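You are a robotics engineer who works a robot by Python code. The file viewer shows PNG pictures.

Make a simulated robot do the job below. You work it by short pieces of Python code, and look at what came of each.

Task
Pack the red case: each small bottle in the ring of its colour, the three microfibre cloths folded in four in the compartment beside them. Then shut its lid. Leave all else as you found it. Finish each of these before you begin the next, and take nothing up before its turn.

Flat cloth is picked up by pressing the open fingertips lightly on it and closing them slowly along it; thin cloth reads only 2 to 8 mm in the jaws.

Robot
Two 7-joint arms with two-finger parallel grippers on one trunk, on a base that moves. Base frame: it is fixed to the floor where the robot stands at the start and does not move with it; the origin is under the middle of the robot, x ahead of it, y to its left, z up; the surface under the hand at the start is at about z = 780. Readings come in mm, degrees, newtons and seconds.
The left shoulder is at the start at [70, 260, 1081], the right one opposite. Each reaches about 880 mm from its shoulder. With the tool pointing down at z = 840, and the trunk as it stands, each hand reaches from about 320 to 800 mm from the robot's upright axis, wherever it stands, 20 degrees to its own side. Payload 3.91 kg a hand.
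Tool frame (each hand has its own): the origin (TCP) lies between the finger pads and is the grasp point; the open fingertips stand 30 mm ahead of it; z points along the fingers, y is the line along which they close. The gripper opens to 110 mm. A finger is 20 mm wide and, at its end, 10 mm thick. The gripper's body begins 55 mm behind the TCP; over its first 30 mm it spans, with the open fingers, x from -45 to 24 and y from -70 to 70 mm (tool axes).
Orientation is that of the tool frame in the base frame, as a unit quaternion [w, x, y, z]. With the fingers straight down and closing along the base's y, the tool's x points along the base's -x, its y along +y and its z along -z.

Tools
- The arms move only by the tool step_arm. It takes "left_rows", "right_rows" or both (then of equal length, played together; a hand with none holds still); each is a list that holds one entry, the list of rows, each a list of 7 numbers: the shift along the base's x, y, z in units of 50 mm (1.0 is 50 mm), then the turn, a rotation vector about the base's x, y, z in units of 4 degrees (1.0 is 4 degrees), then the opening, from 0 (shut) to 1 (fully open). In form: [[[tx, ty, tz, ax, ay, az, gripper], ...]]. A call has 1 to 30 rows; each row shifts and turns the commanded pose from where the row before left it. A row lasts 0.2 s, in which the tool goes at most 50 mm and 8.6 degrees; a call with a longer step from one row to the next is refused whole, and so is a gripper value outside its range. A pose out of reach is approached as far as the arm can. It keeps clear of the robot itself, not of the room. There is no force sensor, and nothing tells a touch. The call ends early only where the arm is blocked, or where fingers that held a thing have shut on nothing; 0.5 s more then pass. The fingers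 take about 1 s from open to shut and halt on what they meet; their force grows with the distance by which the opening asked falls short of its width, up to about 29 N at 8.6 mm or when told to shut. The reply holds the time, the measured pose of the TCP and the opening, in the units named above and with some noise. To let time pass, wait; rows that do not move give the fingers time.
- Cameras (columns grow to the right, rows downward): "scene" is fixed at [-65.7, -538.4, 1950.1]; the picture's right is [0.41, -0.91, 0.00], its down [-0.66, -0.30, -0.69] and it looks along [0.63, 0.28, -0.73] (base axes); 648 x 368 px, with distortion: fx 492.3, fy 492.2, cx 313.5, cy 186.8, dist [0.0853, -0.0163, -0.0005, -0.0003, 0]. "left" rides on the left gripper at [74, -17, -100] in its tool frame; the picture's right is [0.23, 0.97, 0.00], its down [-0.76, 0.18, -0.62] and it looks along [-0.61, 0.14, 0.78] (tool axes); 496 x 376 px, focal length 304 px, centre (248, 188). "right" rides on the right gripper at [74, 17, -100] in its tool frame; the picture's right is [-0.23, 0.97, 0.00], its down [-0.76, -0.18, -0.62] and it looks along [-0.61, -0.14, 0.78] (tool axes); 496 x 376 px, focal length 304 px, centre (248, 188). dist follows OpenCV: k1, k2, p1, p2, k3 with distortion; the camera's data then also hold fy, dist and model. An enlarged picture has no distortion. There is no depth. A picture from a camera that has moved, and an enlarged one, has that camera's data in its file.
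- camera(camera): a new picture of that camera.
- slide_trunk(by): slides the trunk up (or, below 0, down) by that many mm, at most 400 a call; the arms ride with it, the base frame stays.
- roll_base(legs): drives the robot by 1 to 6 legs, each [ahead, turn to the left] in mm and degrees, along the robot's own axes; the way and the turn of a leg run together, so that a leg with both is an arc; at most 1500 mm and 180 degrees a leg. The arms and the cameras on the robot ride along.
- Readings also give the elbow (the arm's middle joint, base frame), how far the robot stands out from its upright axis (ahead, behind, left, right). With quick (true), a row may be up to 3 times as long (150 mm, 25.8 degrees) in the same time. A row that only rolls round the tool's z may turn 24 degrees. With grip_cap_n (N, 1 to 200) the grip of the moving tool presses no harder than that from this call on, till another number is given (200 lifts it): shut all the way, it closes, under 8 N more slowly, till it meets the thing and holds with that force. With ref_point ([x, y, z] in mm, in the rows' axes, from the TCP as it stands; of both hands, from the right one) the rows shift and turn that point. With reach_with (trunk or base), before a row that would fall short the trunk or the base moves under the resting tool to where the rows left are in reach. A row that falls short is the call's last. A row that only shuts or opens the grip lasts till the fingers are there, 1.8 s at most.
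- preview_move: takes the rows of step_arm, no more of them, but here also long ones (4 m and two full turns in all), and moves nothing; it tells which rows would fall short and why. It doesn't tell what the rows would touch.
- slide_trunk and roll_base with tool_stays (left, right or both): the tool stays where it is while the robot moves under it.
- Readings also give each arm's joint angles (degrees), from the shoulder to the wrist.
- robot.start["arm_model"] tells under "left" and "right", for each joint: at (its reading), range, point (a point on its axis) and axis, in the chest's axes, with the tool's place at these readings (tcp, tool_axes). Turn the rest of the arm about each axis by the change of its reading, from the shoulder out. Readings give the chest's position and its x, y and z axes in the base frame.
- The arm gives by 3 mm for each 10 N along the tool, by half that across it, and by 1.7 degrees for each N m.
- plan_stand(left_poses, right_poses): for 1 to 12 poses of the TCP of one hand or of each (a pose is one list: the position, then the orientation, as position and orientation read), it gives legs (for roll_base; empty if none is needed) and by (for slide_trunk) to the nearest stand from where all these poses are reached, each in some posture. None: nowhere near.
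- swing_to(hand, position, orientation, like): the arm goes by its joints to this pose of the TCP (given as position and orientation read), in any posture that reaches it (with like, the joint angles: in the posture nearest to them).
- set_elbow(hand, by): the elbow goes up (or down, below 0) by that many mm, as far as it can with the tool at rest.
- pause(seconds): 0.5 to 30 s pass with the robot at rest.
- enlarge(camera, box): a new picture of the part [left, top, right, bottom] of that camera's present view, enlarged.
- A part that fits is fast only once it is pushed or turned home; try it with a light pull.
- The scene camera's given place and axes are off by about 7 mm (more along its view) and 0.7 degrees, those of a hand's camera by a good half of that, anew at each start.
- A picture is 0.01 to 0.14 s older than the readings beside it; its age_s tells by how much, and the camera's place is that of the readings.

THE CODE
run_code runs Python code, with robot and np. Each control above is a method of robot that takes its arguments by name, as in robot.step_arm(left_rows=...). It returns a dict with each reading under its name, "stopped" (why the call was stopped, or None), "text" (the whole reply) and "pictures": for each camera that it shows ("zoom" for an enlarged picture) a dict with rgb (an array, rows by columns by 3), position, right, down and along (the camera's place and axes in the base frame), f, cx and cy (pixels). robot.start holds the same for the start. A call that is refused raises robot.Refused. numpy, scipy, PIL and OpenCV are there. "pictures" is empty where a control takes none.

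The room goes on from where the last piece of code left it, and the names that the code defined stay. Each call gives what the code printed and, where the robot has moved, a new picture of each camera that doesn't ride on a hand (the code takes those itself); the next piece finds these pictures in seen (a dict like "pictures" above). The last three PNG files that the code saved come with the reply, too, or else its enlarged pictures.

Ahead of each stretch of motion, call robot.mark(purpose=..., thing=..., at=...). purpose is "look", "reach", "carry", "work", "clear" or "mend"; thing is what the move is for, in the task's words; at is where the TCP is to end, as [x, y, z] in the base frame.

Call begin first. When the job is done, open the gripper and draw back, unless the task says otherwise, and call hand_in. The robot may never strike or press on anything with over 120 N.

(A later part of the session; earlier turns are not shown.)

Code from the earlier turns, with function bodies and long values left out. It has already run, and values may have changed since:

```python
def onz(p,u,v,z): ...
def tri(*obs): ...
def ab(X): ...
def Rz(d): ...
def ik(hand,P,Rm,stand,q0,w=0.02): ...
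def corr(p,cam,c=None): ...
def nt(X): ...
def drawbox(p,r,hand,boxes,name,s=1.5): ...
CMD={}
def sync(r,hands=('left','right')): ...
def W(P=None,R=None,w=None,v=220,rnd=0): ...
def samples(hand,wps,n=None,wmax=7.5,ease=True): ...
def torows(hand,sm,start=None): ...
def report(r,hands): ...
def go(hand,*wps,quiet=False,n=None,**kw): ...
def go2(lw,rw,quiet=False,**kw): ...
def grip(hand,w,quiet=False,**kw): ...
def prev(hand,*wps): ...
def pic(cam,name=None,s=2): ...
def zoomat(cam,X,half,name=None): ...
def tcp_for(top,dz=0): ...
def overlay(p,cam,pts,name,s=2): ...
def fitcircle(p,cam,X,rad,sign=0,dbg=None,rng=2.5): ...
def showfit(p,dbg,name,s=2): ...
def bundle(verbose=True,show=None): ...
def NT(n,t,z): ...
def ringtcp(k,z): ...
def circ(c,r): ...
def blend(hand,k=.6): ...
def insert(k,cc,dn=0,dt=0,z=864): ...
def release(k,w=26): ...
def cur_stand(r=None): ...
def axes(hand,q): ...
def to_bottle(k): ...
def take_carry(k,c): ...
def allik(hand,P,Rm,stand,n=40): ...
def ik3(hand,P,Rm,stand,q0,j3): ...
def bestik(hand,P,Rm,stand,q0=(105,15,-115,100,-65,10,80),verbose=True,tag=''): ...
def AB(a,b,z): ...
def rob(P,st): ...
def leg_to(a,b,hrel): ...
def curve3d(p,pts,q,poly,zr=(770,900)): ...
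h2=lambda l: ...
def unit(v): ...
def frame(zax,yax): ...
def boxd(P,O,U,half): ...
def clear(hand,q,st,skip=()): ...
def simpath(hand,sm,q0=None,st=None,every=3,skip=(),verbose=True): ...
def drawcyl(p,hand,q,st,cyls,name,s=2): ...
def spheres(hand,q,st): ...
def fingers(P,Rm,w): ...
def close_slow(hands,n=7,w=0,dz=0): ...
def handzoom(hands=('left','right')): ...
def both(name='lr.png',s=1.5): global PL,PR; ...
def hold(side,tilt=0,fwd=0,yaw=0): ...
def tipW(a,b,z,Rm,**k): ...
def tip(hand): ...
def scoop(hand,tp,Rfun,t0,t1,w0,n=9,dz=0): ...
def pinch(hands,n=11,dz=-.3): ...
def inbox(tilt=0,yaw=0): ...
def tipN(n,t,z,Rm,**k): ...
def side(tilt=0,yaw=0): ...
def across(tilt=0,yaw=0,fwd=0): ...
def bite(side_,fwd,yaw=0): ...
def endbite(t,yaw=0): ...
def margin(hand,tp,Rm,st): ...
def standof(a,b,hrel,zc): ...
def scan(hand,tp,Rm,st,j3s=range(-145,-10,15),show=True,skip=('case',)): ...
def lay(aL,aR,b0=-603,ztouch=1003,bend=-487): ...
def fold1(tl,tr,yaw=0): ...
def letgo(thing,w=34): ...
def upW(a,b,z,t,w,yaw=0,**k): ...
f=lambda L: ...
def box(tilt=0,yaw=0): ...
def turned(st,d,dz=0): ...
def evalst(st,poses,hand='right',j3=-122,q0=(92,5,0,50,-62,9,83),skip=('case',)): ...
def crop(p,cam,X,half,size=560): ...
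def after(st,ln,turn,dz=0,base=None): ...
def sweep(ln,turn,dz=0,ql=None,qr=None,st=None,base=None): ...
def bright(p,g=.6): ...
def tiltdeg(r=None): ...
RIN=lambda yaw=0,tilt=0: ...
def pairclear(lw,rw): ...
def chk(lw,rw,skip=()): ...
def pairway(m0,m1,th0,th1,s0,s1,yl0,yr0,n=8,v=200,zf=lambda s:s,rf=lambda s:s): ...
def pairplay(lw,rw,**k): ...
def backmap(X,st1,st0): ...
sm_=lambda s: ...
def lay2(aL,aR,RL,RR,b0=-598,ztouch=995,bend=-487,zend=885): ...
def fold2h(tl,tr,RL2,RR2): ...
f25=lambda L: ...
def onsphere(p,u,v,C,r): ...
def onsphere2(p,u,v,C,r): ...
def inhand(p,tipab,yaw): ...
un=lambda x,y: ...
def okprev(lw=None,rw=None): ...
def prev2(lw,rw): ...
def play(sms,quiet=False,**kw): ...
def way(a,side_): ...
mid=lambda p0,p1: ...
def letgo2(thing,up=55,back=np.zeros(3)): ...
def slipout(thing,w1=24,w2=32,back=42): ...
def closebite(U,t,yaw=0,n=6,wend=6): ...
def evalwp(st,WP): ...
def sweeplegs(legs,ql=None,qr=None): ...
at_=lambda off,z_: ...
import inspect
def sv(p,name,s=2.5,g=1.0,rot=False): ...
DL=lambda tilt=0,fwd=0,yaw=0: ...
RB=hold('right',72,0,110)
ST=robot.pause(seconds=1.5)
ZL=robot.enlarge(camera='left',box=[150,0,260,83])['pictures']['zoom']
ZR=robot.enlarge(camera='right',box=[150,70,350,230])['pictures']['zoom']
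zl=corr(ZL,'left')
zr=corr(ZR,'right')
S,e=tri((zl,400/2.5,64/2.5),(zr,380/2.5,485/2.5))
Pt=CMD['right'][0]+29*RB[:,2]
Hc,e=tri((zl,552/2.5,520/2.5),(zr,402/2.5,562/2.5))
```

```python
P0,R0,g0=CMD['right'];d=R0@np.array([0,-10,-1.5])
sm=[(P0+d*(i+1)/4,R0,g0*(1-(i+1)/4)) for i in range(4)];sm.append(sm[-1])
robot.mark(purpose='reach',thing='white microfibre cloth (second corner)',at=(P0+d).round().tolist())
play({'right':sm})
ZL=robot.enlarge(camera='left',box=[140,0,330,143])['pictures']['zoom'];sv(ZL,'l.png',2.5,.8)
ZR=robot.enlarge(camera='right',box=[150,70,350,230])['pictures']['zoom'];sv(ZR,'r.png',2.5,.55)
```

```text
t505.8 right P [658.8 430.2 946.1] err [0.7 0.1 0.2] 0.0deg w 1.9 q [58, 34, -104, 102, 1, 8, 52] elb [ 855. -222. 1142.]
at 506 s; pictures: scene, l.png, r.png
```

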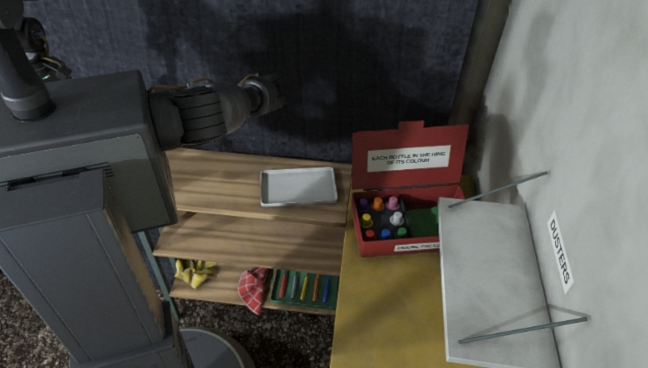

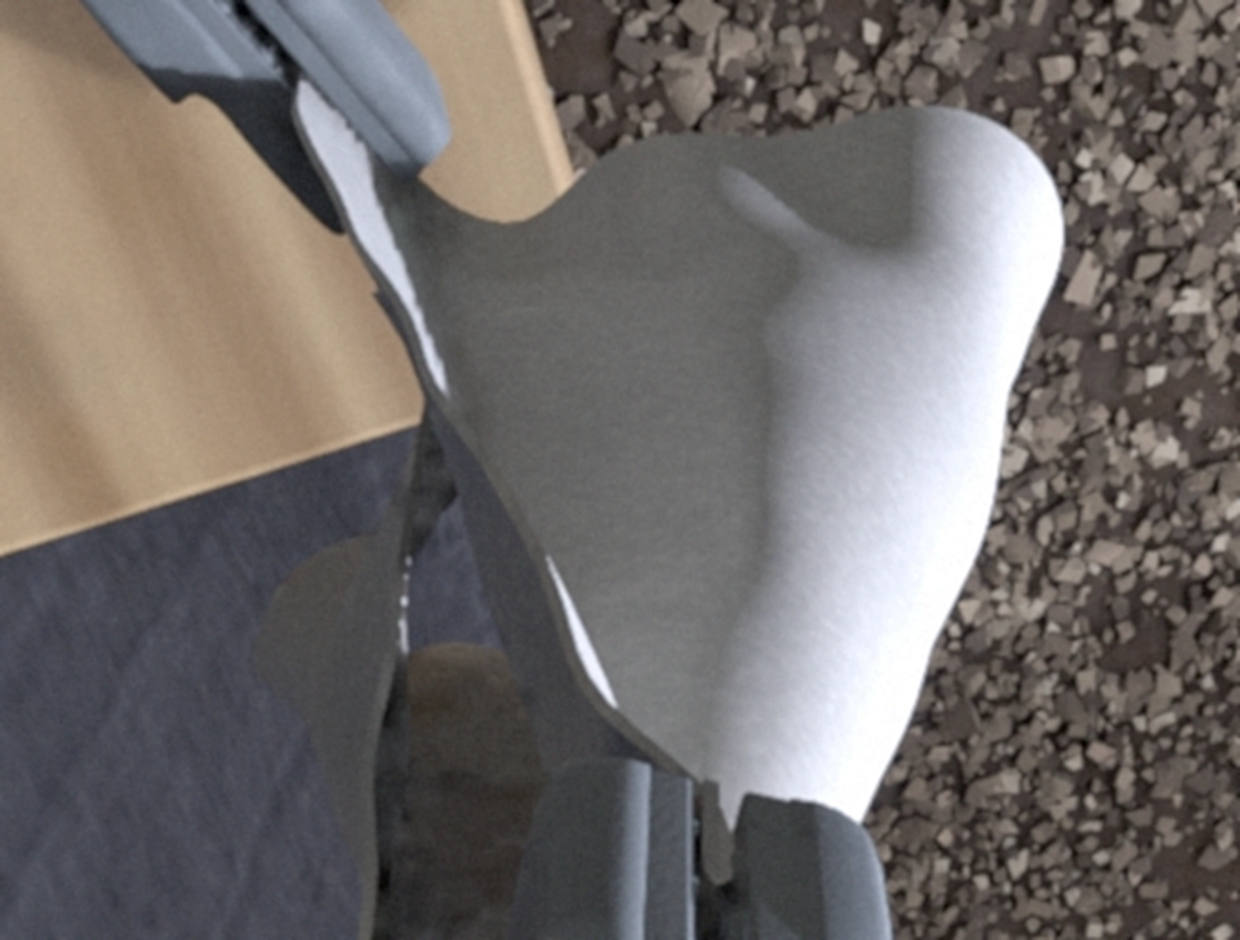

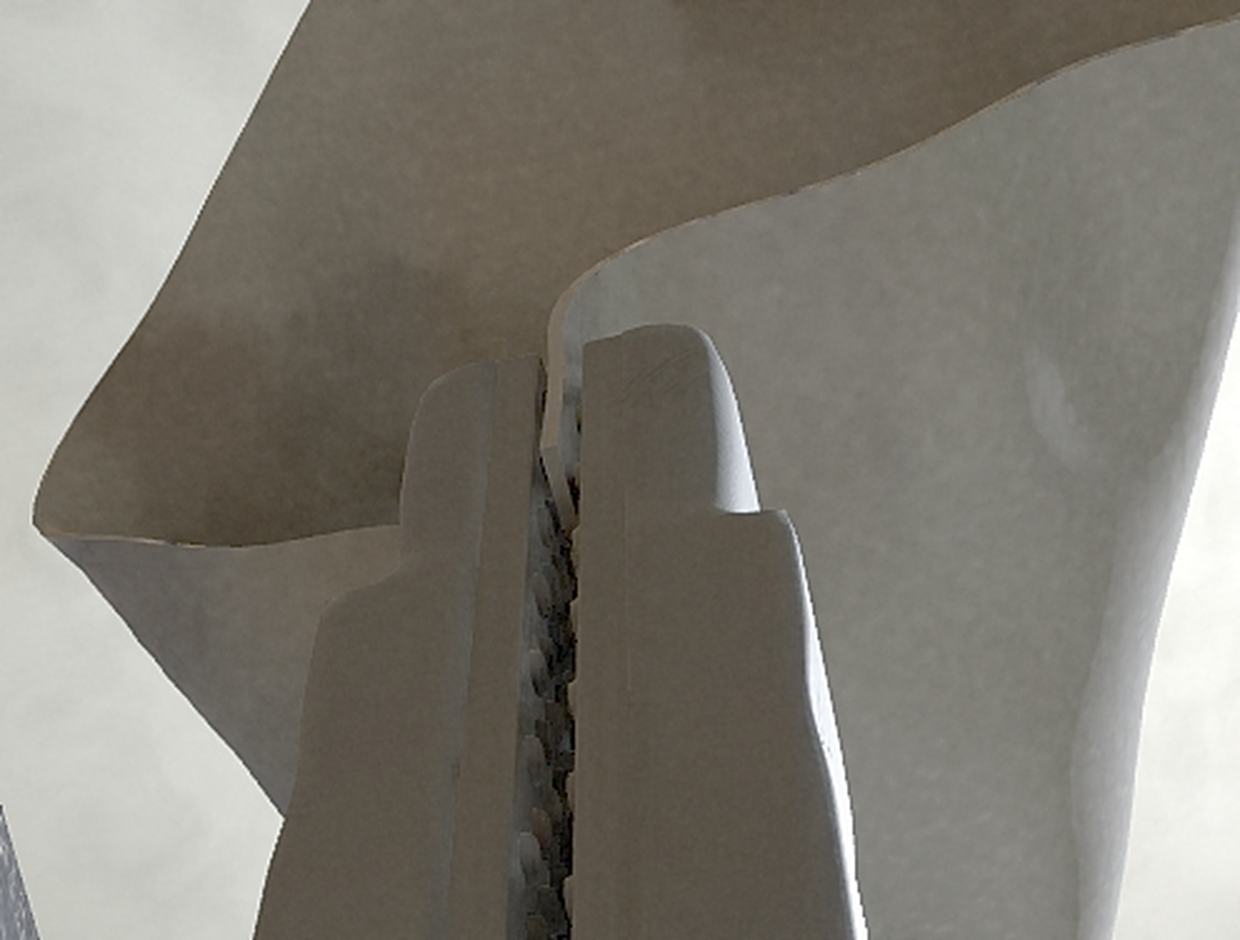

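```python
def rob(f,l,z,base=(356.7,45.2),h=24.5):
    c,s=np.cos(np.radians(h)),np.sin(np.radians(h));return np.array([base[0]+f*c-l*s,base[1]+f*s+l*c,z])
def raiseway(Lend,th,sep,tiltL,n=8,phi1=87):
    L0=tip('left');d0=tip('right')-L0;l0=np.linalg.norm(d0);ph0=np.degrees(np.arccos(-d0[2]/l0));az0=np.degrees(np.arctan2(d0[1],d0[0]))
    lw=[];rw=[]
    for s in np.linspace(0,1,n+1)[1:]:
        L=L0+(Lend-L0)*s;ph=ph0+(phi1-ph0)*s;az=az0+(th-180-az0)*min(1,1.5*s);l=l0+(sep-l0)*min(1,3*s)
        d=l*np.array([np.sin(np.radians(ph))*np.cos(np.radians(az)),np.sin(np.radians(ph))*np.sin(np.radians(az)),-np.cos(np.radians(ph))])
        lw.append(tipW(*L,DL(tiltL*s,0,60+(th-60)*s),v=200));rw.append(tipW(*(L+d),hold('right',max(1e-3,72*(1-s)),0,110+(th-110)*s),v=200))
    return lw,rw
print(np.abs(DL(0,0,60)-CMD['left'][1]).max())
for f,l,tl in [(420,0,45),(420,0,35),(400,20,45),(438,-2,40)]:
    lw,rw=raiseway(rob(f,l,1115),114.5,200,tl);print(f,l,tl,ab(rw[-1]['P']));
    ql=simpath('left',samples('left',lw));qr=simpath('right',samples('right',rw));print(pairclear(lw,rw))
```

```text
0.004193216254893467
420 0 45 [ 821.7   37.6 1133.5]
left rows 11 end q [ 105.   31. -112.  126.  -26.   -1.  -86.] elb [ 541.  603. 1398.] err 0.0 [(215, 'back', 'housing', 3), (365, 'shelf', 'housing', 10), (704, 'lid', 'cam', 0)]
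right rows 11 end q [ 118.   29. -113.  129.  -68.   14.   97.] elb [ 875. -182. 1475.] err 0.0 [(51, 'back', 'elbow', 4), (116, 'shelf', 'cam', 0), (197, 'lid', 'elbow', 0)]
(180, 'cam', 'J6', 10)
420 0 35 [ 821.7   37.6 1133.5]
left rows 10 end q [ 111.   25. -112.  125.  -34.    2.  -79.] elb [ 564.  568. 1438.] err 0.0 [(216, 'back', 'housing', 3), (380, 'shelf', 'housing', 9), (701, 'lid', 'cam', 1)]
right rows 11 end q [ 118.   29. -113.  129.  -68.   14.   97.] elb [ 875. -182. 1475.] err 0.0 [(51, 'back', 'elbow', 4), (116, 'shelf', 'cam', 0), (197, 'lid', 'elbow', 0)]
(153, 'cam', 'J6', 10)
400 20 45 [ 795.2   47.5 1133.5]
left rows 11 end q [ 106.   35. -113.  131.  -26.   -2.  -87.] elb [ 522.  616. 1400.] err 0.0 [(222, 'back', 'housing', 2), (365, 'shelf', 'housing', 10), (705, 'lid', 'cam', 0)]
right rows 11 end q [ 119.   26. -112.  132.  -66.   13.  104.] elb [ 873. -162. 1482.] err 0.0 [(49, 'back', 'elbow', 5), (116, 'shelf', 'cam', 0), (197, 'lid', 'elbow', 0)]
(181, 'cam', 'J6', 10)
438 -2 40 [ 838.9   43.3 1133.5]
left rows 11 end q [ 107.   28. -112.  122.  -30.    3.  -84.] elb [ 555.  585. 1416.] err 0.0 [(207, 'back', 'housing', 7), (373, 'shelf', 'housing', 10), (703, 'lid', 'cam', 1)]
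right rows 11 end q [ 118.   29. -113.  125.  -69.   15.   93.] elb [ 877. -181. 1472.] err 0.0 [(51, 'back', 'elbow', 4), (116, 'shelf', 'cam', 0), (197, 'lid', 'elbow', 0)]
(166, 'cam', 'J6', 10)
at 506 s; pictures: none, as the robot has not moved
```

```python
lw,rw=raiseway(rob(420,0,1115),114.5,200,40)
ql=simpath('left',samples('left',lw));qr=simpath('right',samples('right',rw))
print(okprev(lw,rw))
for legs in ([[-45,-95],[198,-20]],[[-60,-70],[120,-60],[90,16]],[[0,-105],[187,-9]],[[-40,-100],[190,-14]]):
    m,st2=sweeplegs(legs,ql,qr);print(legs,m)
```

```text
left rows 11 end q [ 108.   28. -112.  126.  -30.    0.  -82.] elb [ 553.  586. 1419.] err 0.0 [(215, 'back', 'housing', 3), (373, 'shelf', 'housing', 10), (703, 'lid', 'cam', 1)]
right rows 11 end q [ 118.   29. -113.  129.  -68.   14.   97.] elb [ 875. -182. 1475.] err 0.0 [(51, 'back', 'elbow', 4), (116, 'shelf', 'cam', 0), (197, 'lid', 'elbow', 0)]
every row is in reach
True
  leg -45 -95 [321.  60.   0.] -70 [(39, 'back', 'elbow'), (66, 'back', 'elbow')]
  leg 198 -20 [ 354. -135.    0.] -90 [(84, 'wallshelf', 'housing'), (108, 'wallshelf', 'housing')]
[[-45, -95], [198, -20]] 39
  leg -60 -70 [303.  54.   0.] -46 [(63, 'back', 'elbow'), (66, 'back', 'elbow')]
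  leg 120 -60 [331. -57.   0.] -106 [(59, 'back', 'elbow'), (187, 'wallshelf', 'housing')]
  leg 90 16 [ 320. -146.    0.] -90 [(76, 'wallshelf', 'housing'), (103, 'wallshelf', 'housing')]
[[-60, -70], [120, -60], [90, 16]] 59
  leg 0 -105 [358.  44.   0.] -80 [(8, 'back', 'elbow'), (66, 'back', 'elbow')]
  leg 187 -9 [ 374. -142.    0.] -90 [(79, 'wallshelf', 'housing'), (101, 'wallshelf', 'housing')]
[[0, -105], [187, -9]] 8
  leg -40 -100 [326.  59.   0.] -76 [(34, 'back', 'elbow'), (66, 'back', 'elbow')]
  leg 190 -14 [ 351. -129.    0.] -90 [(90, 'wallshelf', 'housing'), (110, 'wallshelf', 'housing')]
[[-40, -100], [190, -14]] 34
at 506 s; pictures: scene
```

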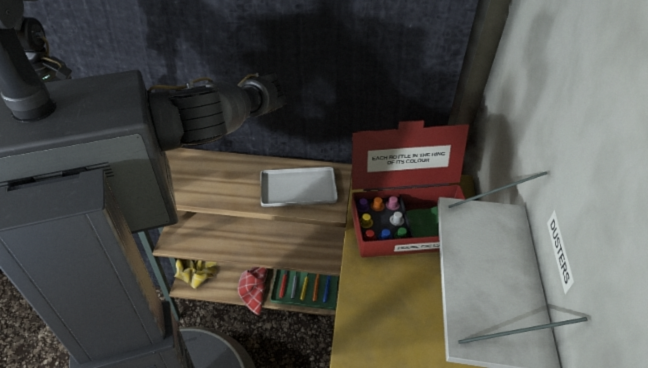

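```python
stT=standof(374,-140,-89,1321);stT=after(cur_stand(),0,0)  # placeholder
c0=cur_stand();bx,by,bh=ST['robot x, y, heading'];off=Rz(-bh)@np.array([c0[0]-bx,c0[1]-by,0]);print(off,c0)
def standB(a,b,h,zc=1321):
    p=AB(a,b,0)+Rz(h+16.6)@off;return (p[0],p[1],h+16.6,zc)
stT=standB(374,-140,-89)
def seq(hand,poses,q,st):
    q=np.array(q,float)
    for (a_,b_,z_,Rm) in poses:
        q,e,pts=ik(hand,AB(a_,b_,z_)-29*Rm[:,2],Rm,st,q,w=.05);print('  ',(a_,b_,z_),q.round(),'e %.1f'%e,ab(pts[3]).round(),clear(hand,q,st)[:2])
for nm,f in [('T40',lambda fw:DL(40,fw,0)),('T25',lambda fw:DL(25,fw,0))]:
    print(nm);seq('left',[(363,-558,1115,f(0)),(363,-501,1034,f(0)),(363,-556,1010,f(5)),(363,-612,903,f(8)),(363,-560,860,f(10)),(363,-525,792,f(15))],ql,stT)
```

```text
[-1.8 -0.1  0. ] (329.3, 143.2, np.float64(41.12771036672508), 1322.8)
T40
   (363, -558, 1115) [ 108.   25. -111.  124.  -30.    0.  -81.] e 0.0 [ 774. -543. 1419.] [(81, 'wallshelf', 'housing'), (116, 'rod1', 'housing')]
   (363, -501, 1034) [  97.   23. -116.  131.  -28.  -17.  -86.] e 0.0 [ 763. -560. 1350.] [(119, 'wallshelf', 'housing'), (144, 'rod1', 'housing')]
   (363, -556, 1010) [  94.   23. -117.  122.  -26.  -15.  -93.] e 0.0 [ 766. -560. 1332.] [(70, 'wallshelf', 'housing'), (107, 'rod1', 'housing')]
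   (363, -612, 903) [  82.   20. -122.  103.  -17.  -11. -108.] e 0.0 [ 749. -559. 1254.] [(34, 'wallshelf', 'J5'), (42, 'rod1', 'J5')]
   (363, -560, 860) [  75.   21. -124.  107.  -11.  -21. -113.] e 0.0 [ 752. -547. 1209.] [(82, 'wallshelf', 'J5'), (96, 'rod1', 'J5')]
   (363, -525, 792) [  64.   20. -127.  104.   -0.  -28. -124.] e 0.0 [ 746. -521. 1144.] [(42, 'table', 'housing'), (78, 'lid', 'elbow')]
T25
   (363, -558, 1115) [ 116.   14. -112.  120.  -40.    7.  -72.] e 0.0 [ 707. -545. 1472.] [(95, 'wallshelf', 'housing'), (136, 'rod1', 'housing')]
   (363, -501, 1034) [ 106.   10. -116.  129.  -39.  -11.  -69.] e 0.0 [ 683. -569. 1413.] [(119, 'wallshelf', 'housing'), (154, 'rod1', 'housing')]
   (363, -556, 1010) [ 103.   11. -119.  121.  -38.  -12.  -77.] e 0.0 [ 688. -573. 1393.] [(72, 'wallshelf', 'housing'), (117, 'rod1', 'housing')]
   (363, -612, 903) [  91.    9. -126.  103.  -29.  -14.  -93.] e 0.0 [ 678. -581. 1306.] [(53, 'wallshelf', 'J5'), (67, 'rod1', 'J5')]
   (363, -560, 860) [  84.    8. -129.  108.  -27.  -27.  -93.] e 0.0 [ 671. -577. 1264.] [(78, 'wallshelf', 'J5'), (94, 'rod1', 'fore')]
   (363, -525, 792) [  74.    6. -134.  105.  -18.  -39.  -99.] e 0.0 [ 661. -561. 1195.] [(59, 'table', 'housing'), (99, 'wallshelf', 'fore')]
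at 506 s; pictures: none, as the robot has not moved
```

```python
lw,rw=raiseway(rob(420,0,1115),114.5,203,35)
for w in lw+rw: w['v']=150
if okprev(lw,rw):
    robot.mark(purpose='carry',thing='white microfibre cloth',at=np.round(rw[-1]['P']).tolist())
    go2(lw,rw)
    both()
    print(tip('left'),tip('right'))
```

```text
every row is in reach
t509.2 left P [ 634.5  433.  1139.1] err [ 0.  -0.9  0.3] 0.5deg w 2.5 q [111, 24, -113, 125, -33, 1, -78] elb [ 563.  568. 1441.]
t509.2 right P [ 778.4  268.7 1133.9] err [-0.3  0.1  0.5] 0.3deg w 1.9 q [119, 30, -114, 129, -68, 14, 97] elb [ 873. -185. 1476.]
[ 738.9  219.4 1115. ] [ 823.    34.9 1104.4]
at 509 s; pictures: scene, lr.png
```

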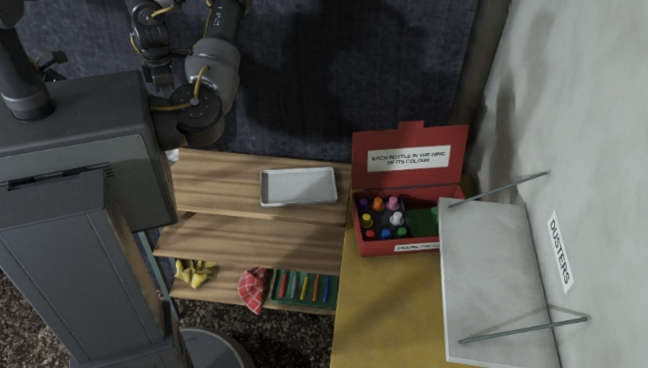

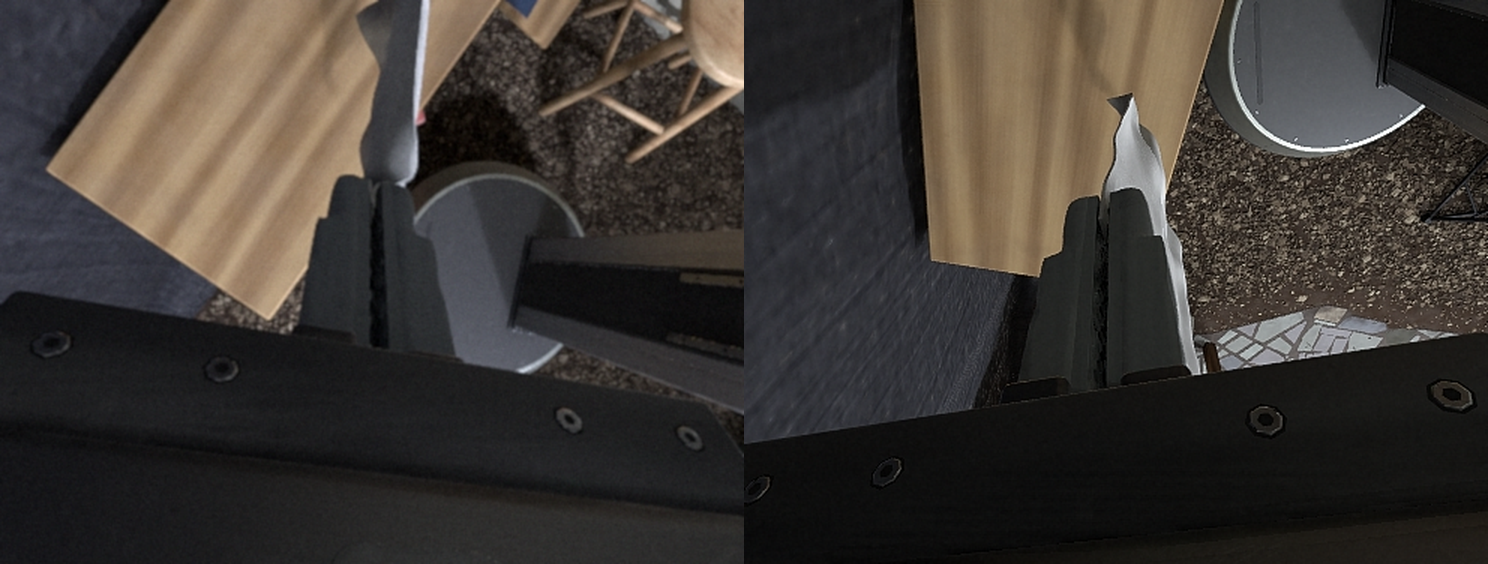

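```python
for legs in ([[-45,-85],[205,-28.5]],[[-55,-80],[208,-33.5]],[[-60,-78],[212,-35.5]],[[-70,-72],[216,-41.5]]):
    m,st2=sweeplegs(legs);print(legs,m)
ZL=robot.enlarge(camera='left',box=[170,0,350,140])['pictures']['zoom'];sv(ZL,'l.png',2.5,.8)
ZR=robot.enlarge(camera='right',box=[150,50,400,260])['pictures']['zoom'];sv(ZR,'r.png',2.5,.8)
```

```text
leg -45 -85 [319.  57.   0.] -60 [(55, 'back', 'elbow'), (67, 'back', 'elbow')]
  leg 205 -28.5 [ 373. -139.    0.] -89 [(82, 'back', 'elbow'), (103, 'wallshelf', 'housing')]
[[-45, -85], [205, -28.5]] 55
  leg -55 -80 [309.  58.   0.] -56 [(64, 'back', 'elbow'), (67, 'back', 'elbow')]
  leg 208 -33.5 [ 372. -138.    0.] -89 [(76, 'back', 'elbow'), (104, 'wallshelf', 'housing')]
[[-55, -80], [208, -33.5]] 64
  leg -60 -78 [304.  58.   0.] -54 [(69, 'back', 'elbow'), (67, 'back', 'elbow')]
  leg 212 -35.5 [ 371. -140.    0.] -89 [(75, 'back', 'elbow'), (103, 'wallshelf', 'housing')]
[[-60, -78], [212, -35.5]] 67
  leg -70 -72 [294.  57.   0.] -48 [(82, 'back', 'elbow'), (67, 'back', 'elbow')]
  leg 216 -41.5 [ 372. -139.    0.] -89 [(69, 'back', 'elbow'), (103, 'wallshelf', 'housing')]
[[-70, -72], [216, -41.5]] 67
at 512 s; pictures: l.png, r.png
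```

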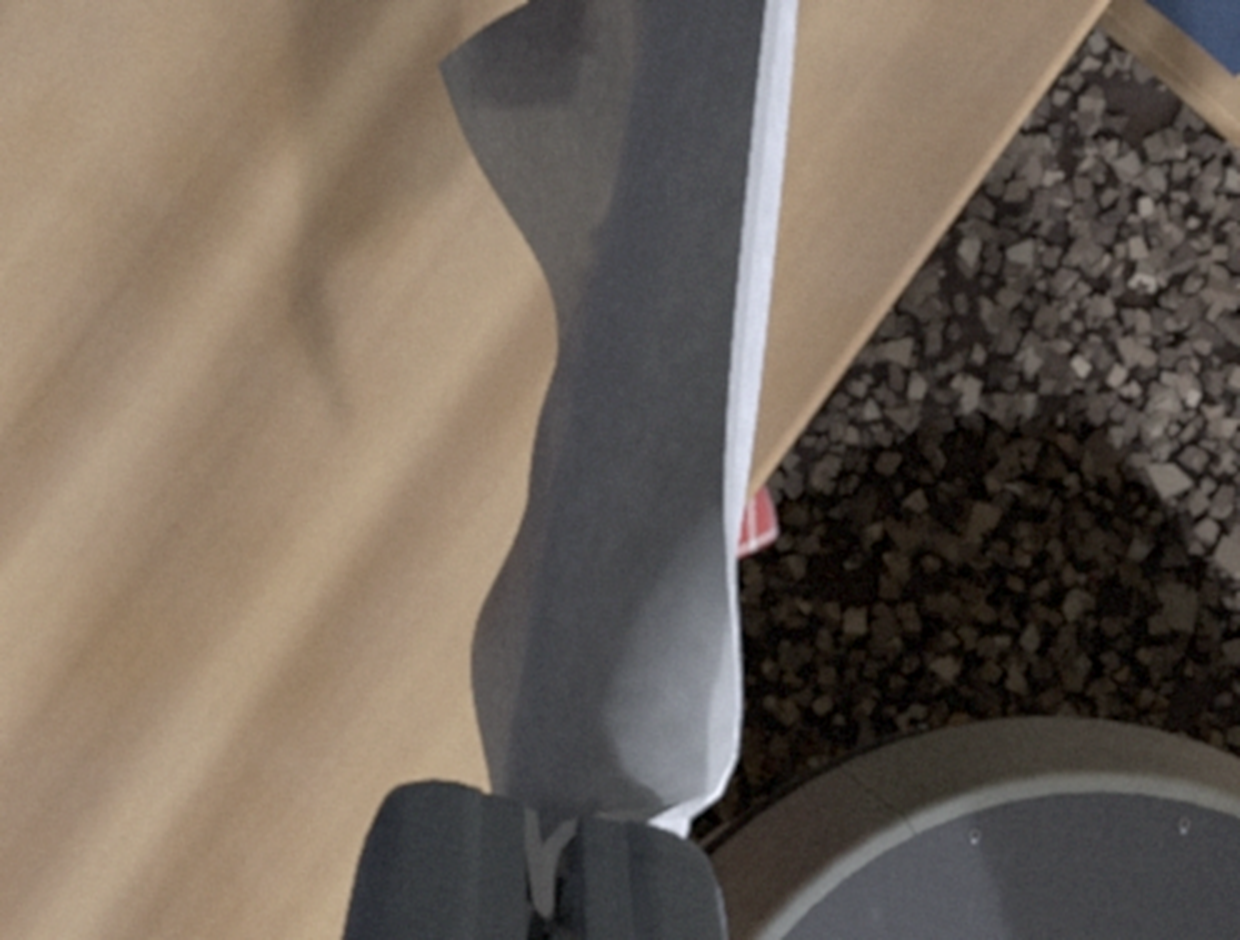

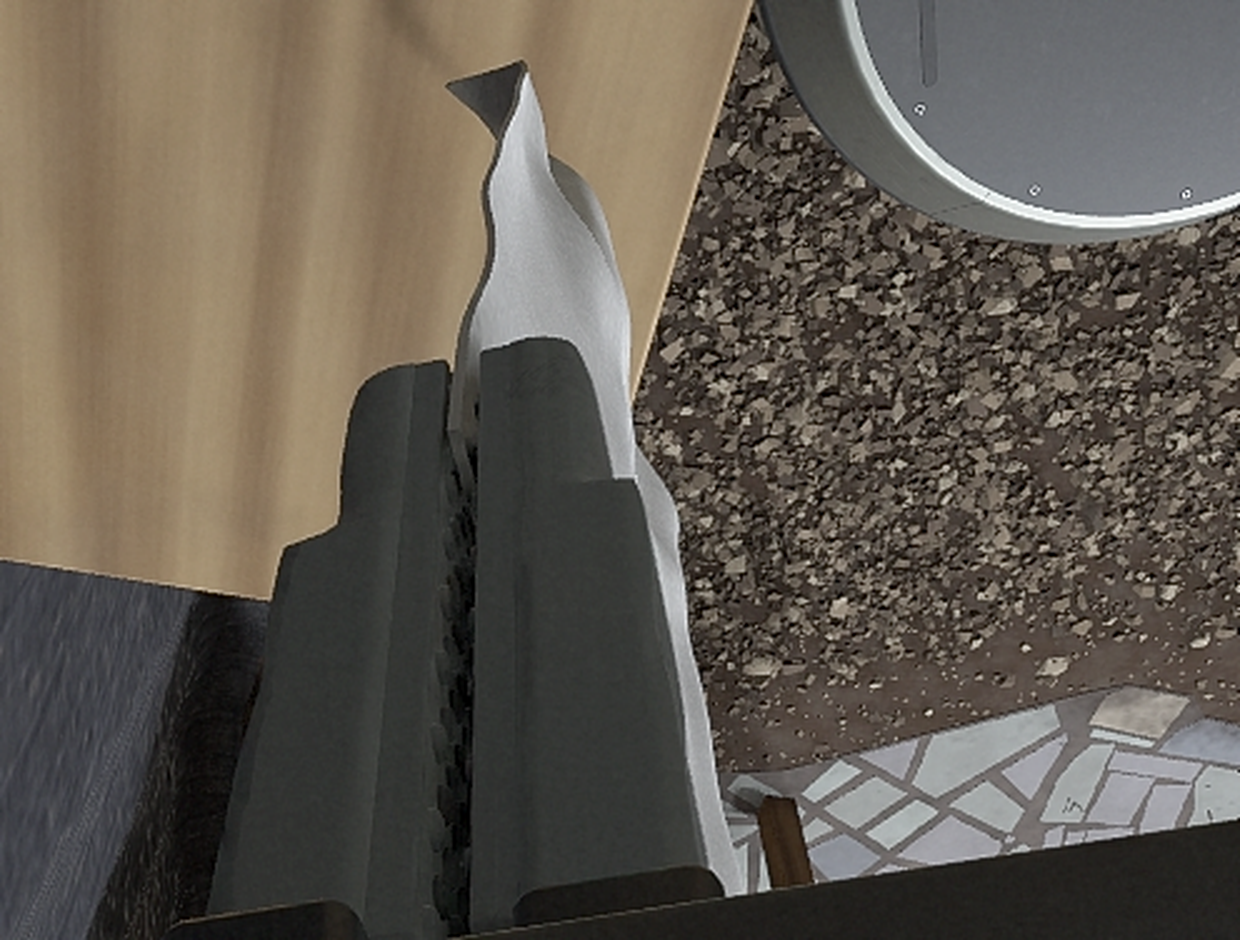

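```python
robot.mark(purpose='carry',thing='white microfibre cloth',at=AB(178,-562,1134).round().tolist())
ST=robot.roll_base(legs=[[-55,-80],[209,-33.5]]);sync(ST)
print(ST['text'][:600]);print(ST['stopped'])
x_,y_,h_=ST['robot x, y, heading'];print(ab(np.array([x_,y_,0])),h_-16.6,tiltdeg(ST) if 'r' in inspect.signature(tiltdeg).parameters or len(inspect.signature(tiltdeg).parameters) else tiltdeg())
print(tip('left'),tip('right'))
both()
ZS=zoomat('scene',AB(280,-560,980),90);sv(ZS,'s.png',2,.8)
```

```text
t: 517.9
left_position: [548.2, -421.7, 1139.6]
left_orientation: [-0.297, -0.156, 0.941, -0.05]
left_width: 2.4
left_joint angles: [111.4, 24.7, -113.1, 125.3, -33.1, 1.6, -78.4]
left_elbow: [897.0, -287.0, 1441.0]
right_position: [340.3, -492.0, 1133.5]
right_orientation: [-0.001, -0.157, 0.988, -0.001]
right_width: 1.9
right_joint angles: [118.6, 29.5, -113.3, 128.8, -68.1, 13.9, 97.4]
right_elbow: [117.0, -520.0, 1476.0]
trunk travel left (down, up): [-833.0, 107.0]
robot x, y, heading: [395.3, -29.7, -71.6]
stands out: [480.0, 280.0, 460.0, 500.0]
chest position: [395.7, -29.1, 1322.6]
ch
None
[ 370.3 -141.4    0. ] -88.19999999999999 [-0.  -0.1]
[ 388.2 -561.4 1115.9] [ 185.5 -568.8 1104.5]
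at 519 s; pictures: scene, lr.png, s.png
```

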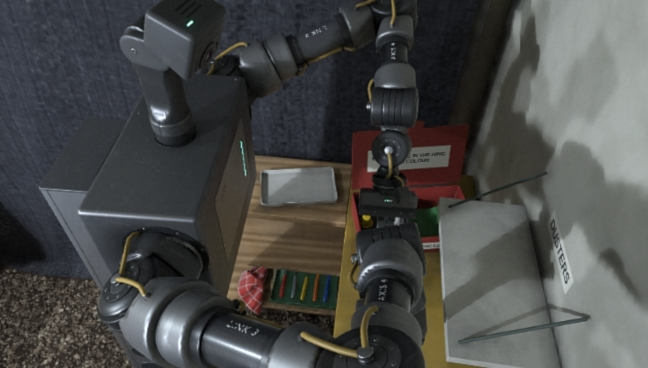

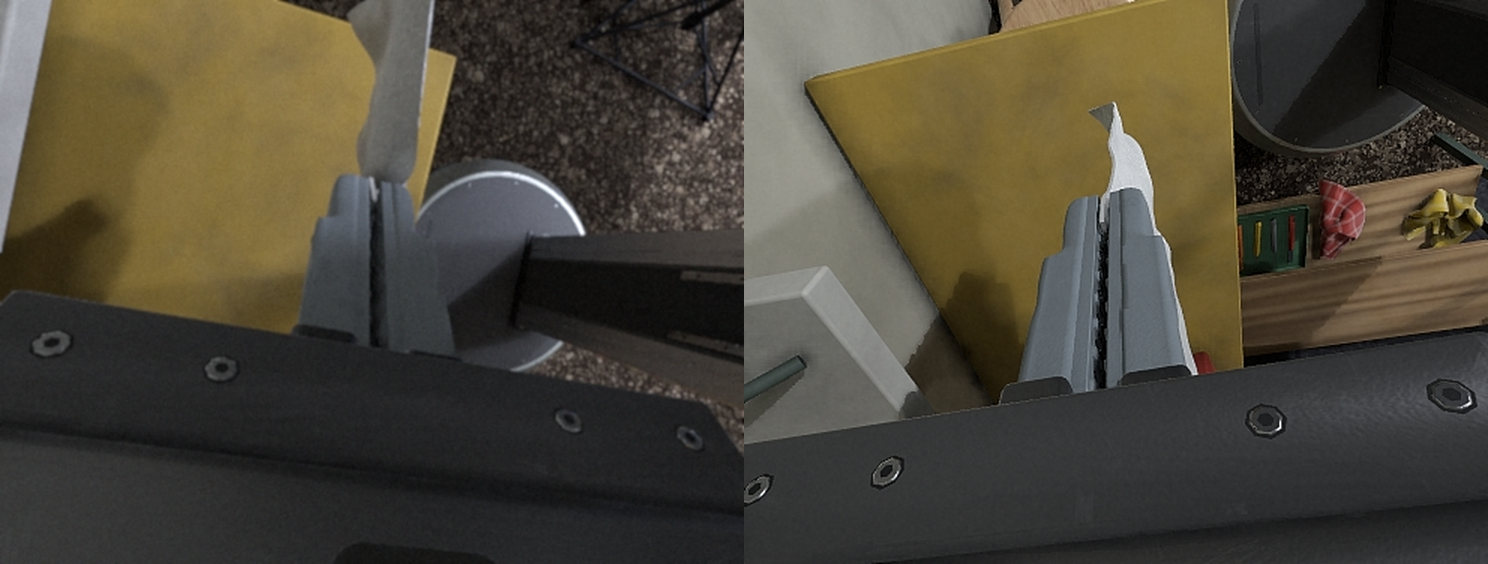

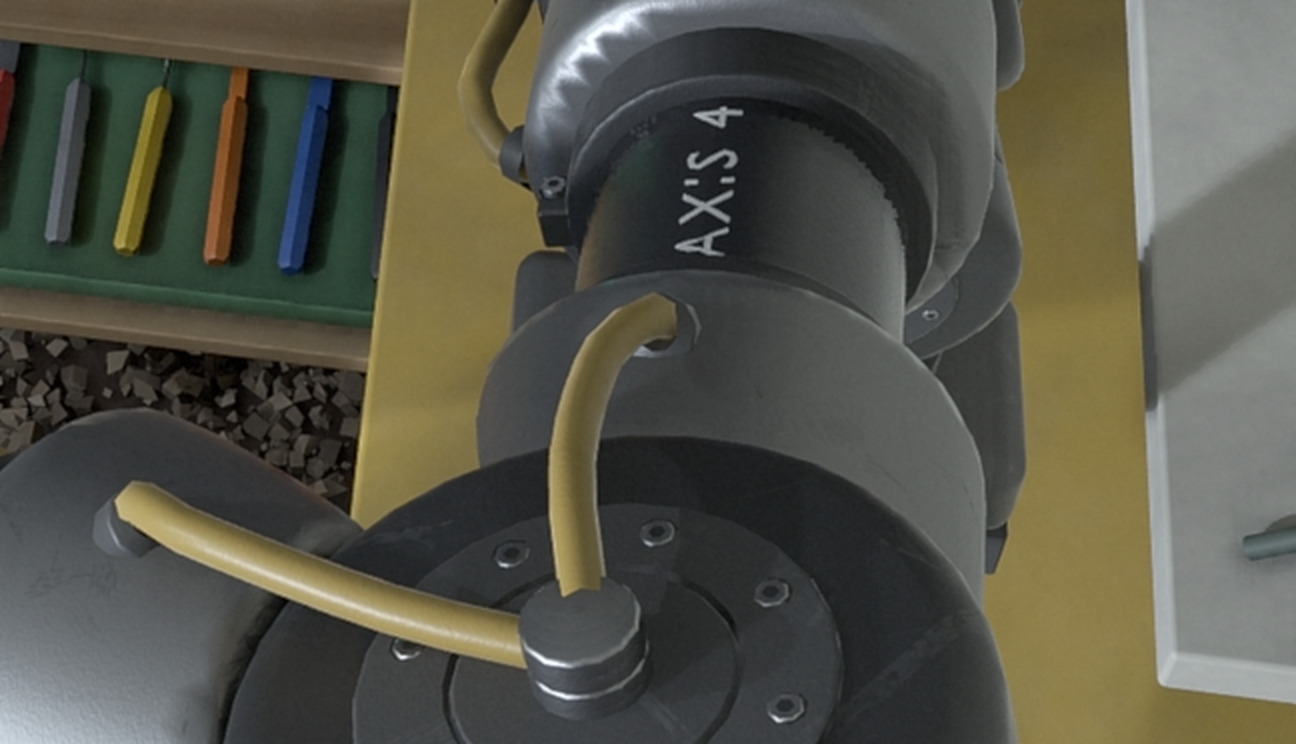

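```python
for k in ('a0','a1','aL','aR','b0','bh','bm','bb','bq'): print(k,globals().get(k))
import linecache
ks=[k for k in linecache.cache if not k.endswith('.py')];print(len(ks),ks[:3],ks[-3:])
ST=robot.pause(seconds=1.0);sync(ST)
ZL=robot.enlarge(camera='left',box=[170,0,350,140])['pictures']['zoom'];sv(ZL,'l.png',2.5,.8)
ZR=robot.enlarge(camera='right',box=[150,50,400,260])['pictures']['zoom'];sv(ZR,'r.png',2.5,1.2)
```

```text
a0 155.5282071889818
a1 None
aL None
aR None
b0 None
bh 41.1
bm None
bb None
bq None
240 ['code0', 'code1', 'code2'] ['code237', 'code238', 'code239']
at 522 s; pictures: scene, l.png, r.png
```

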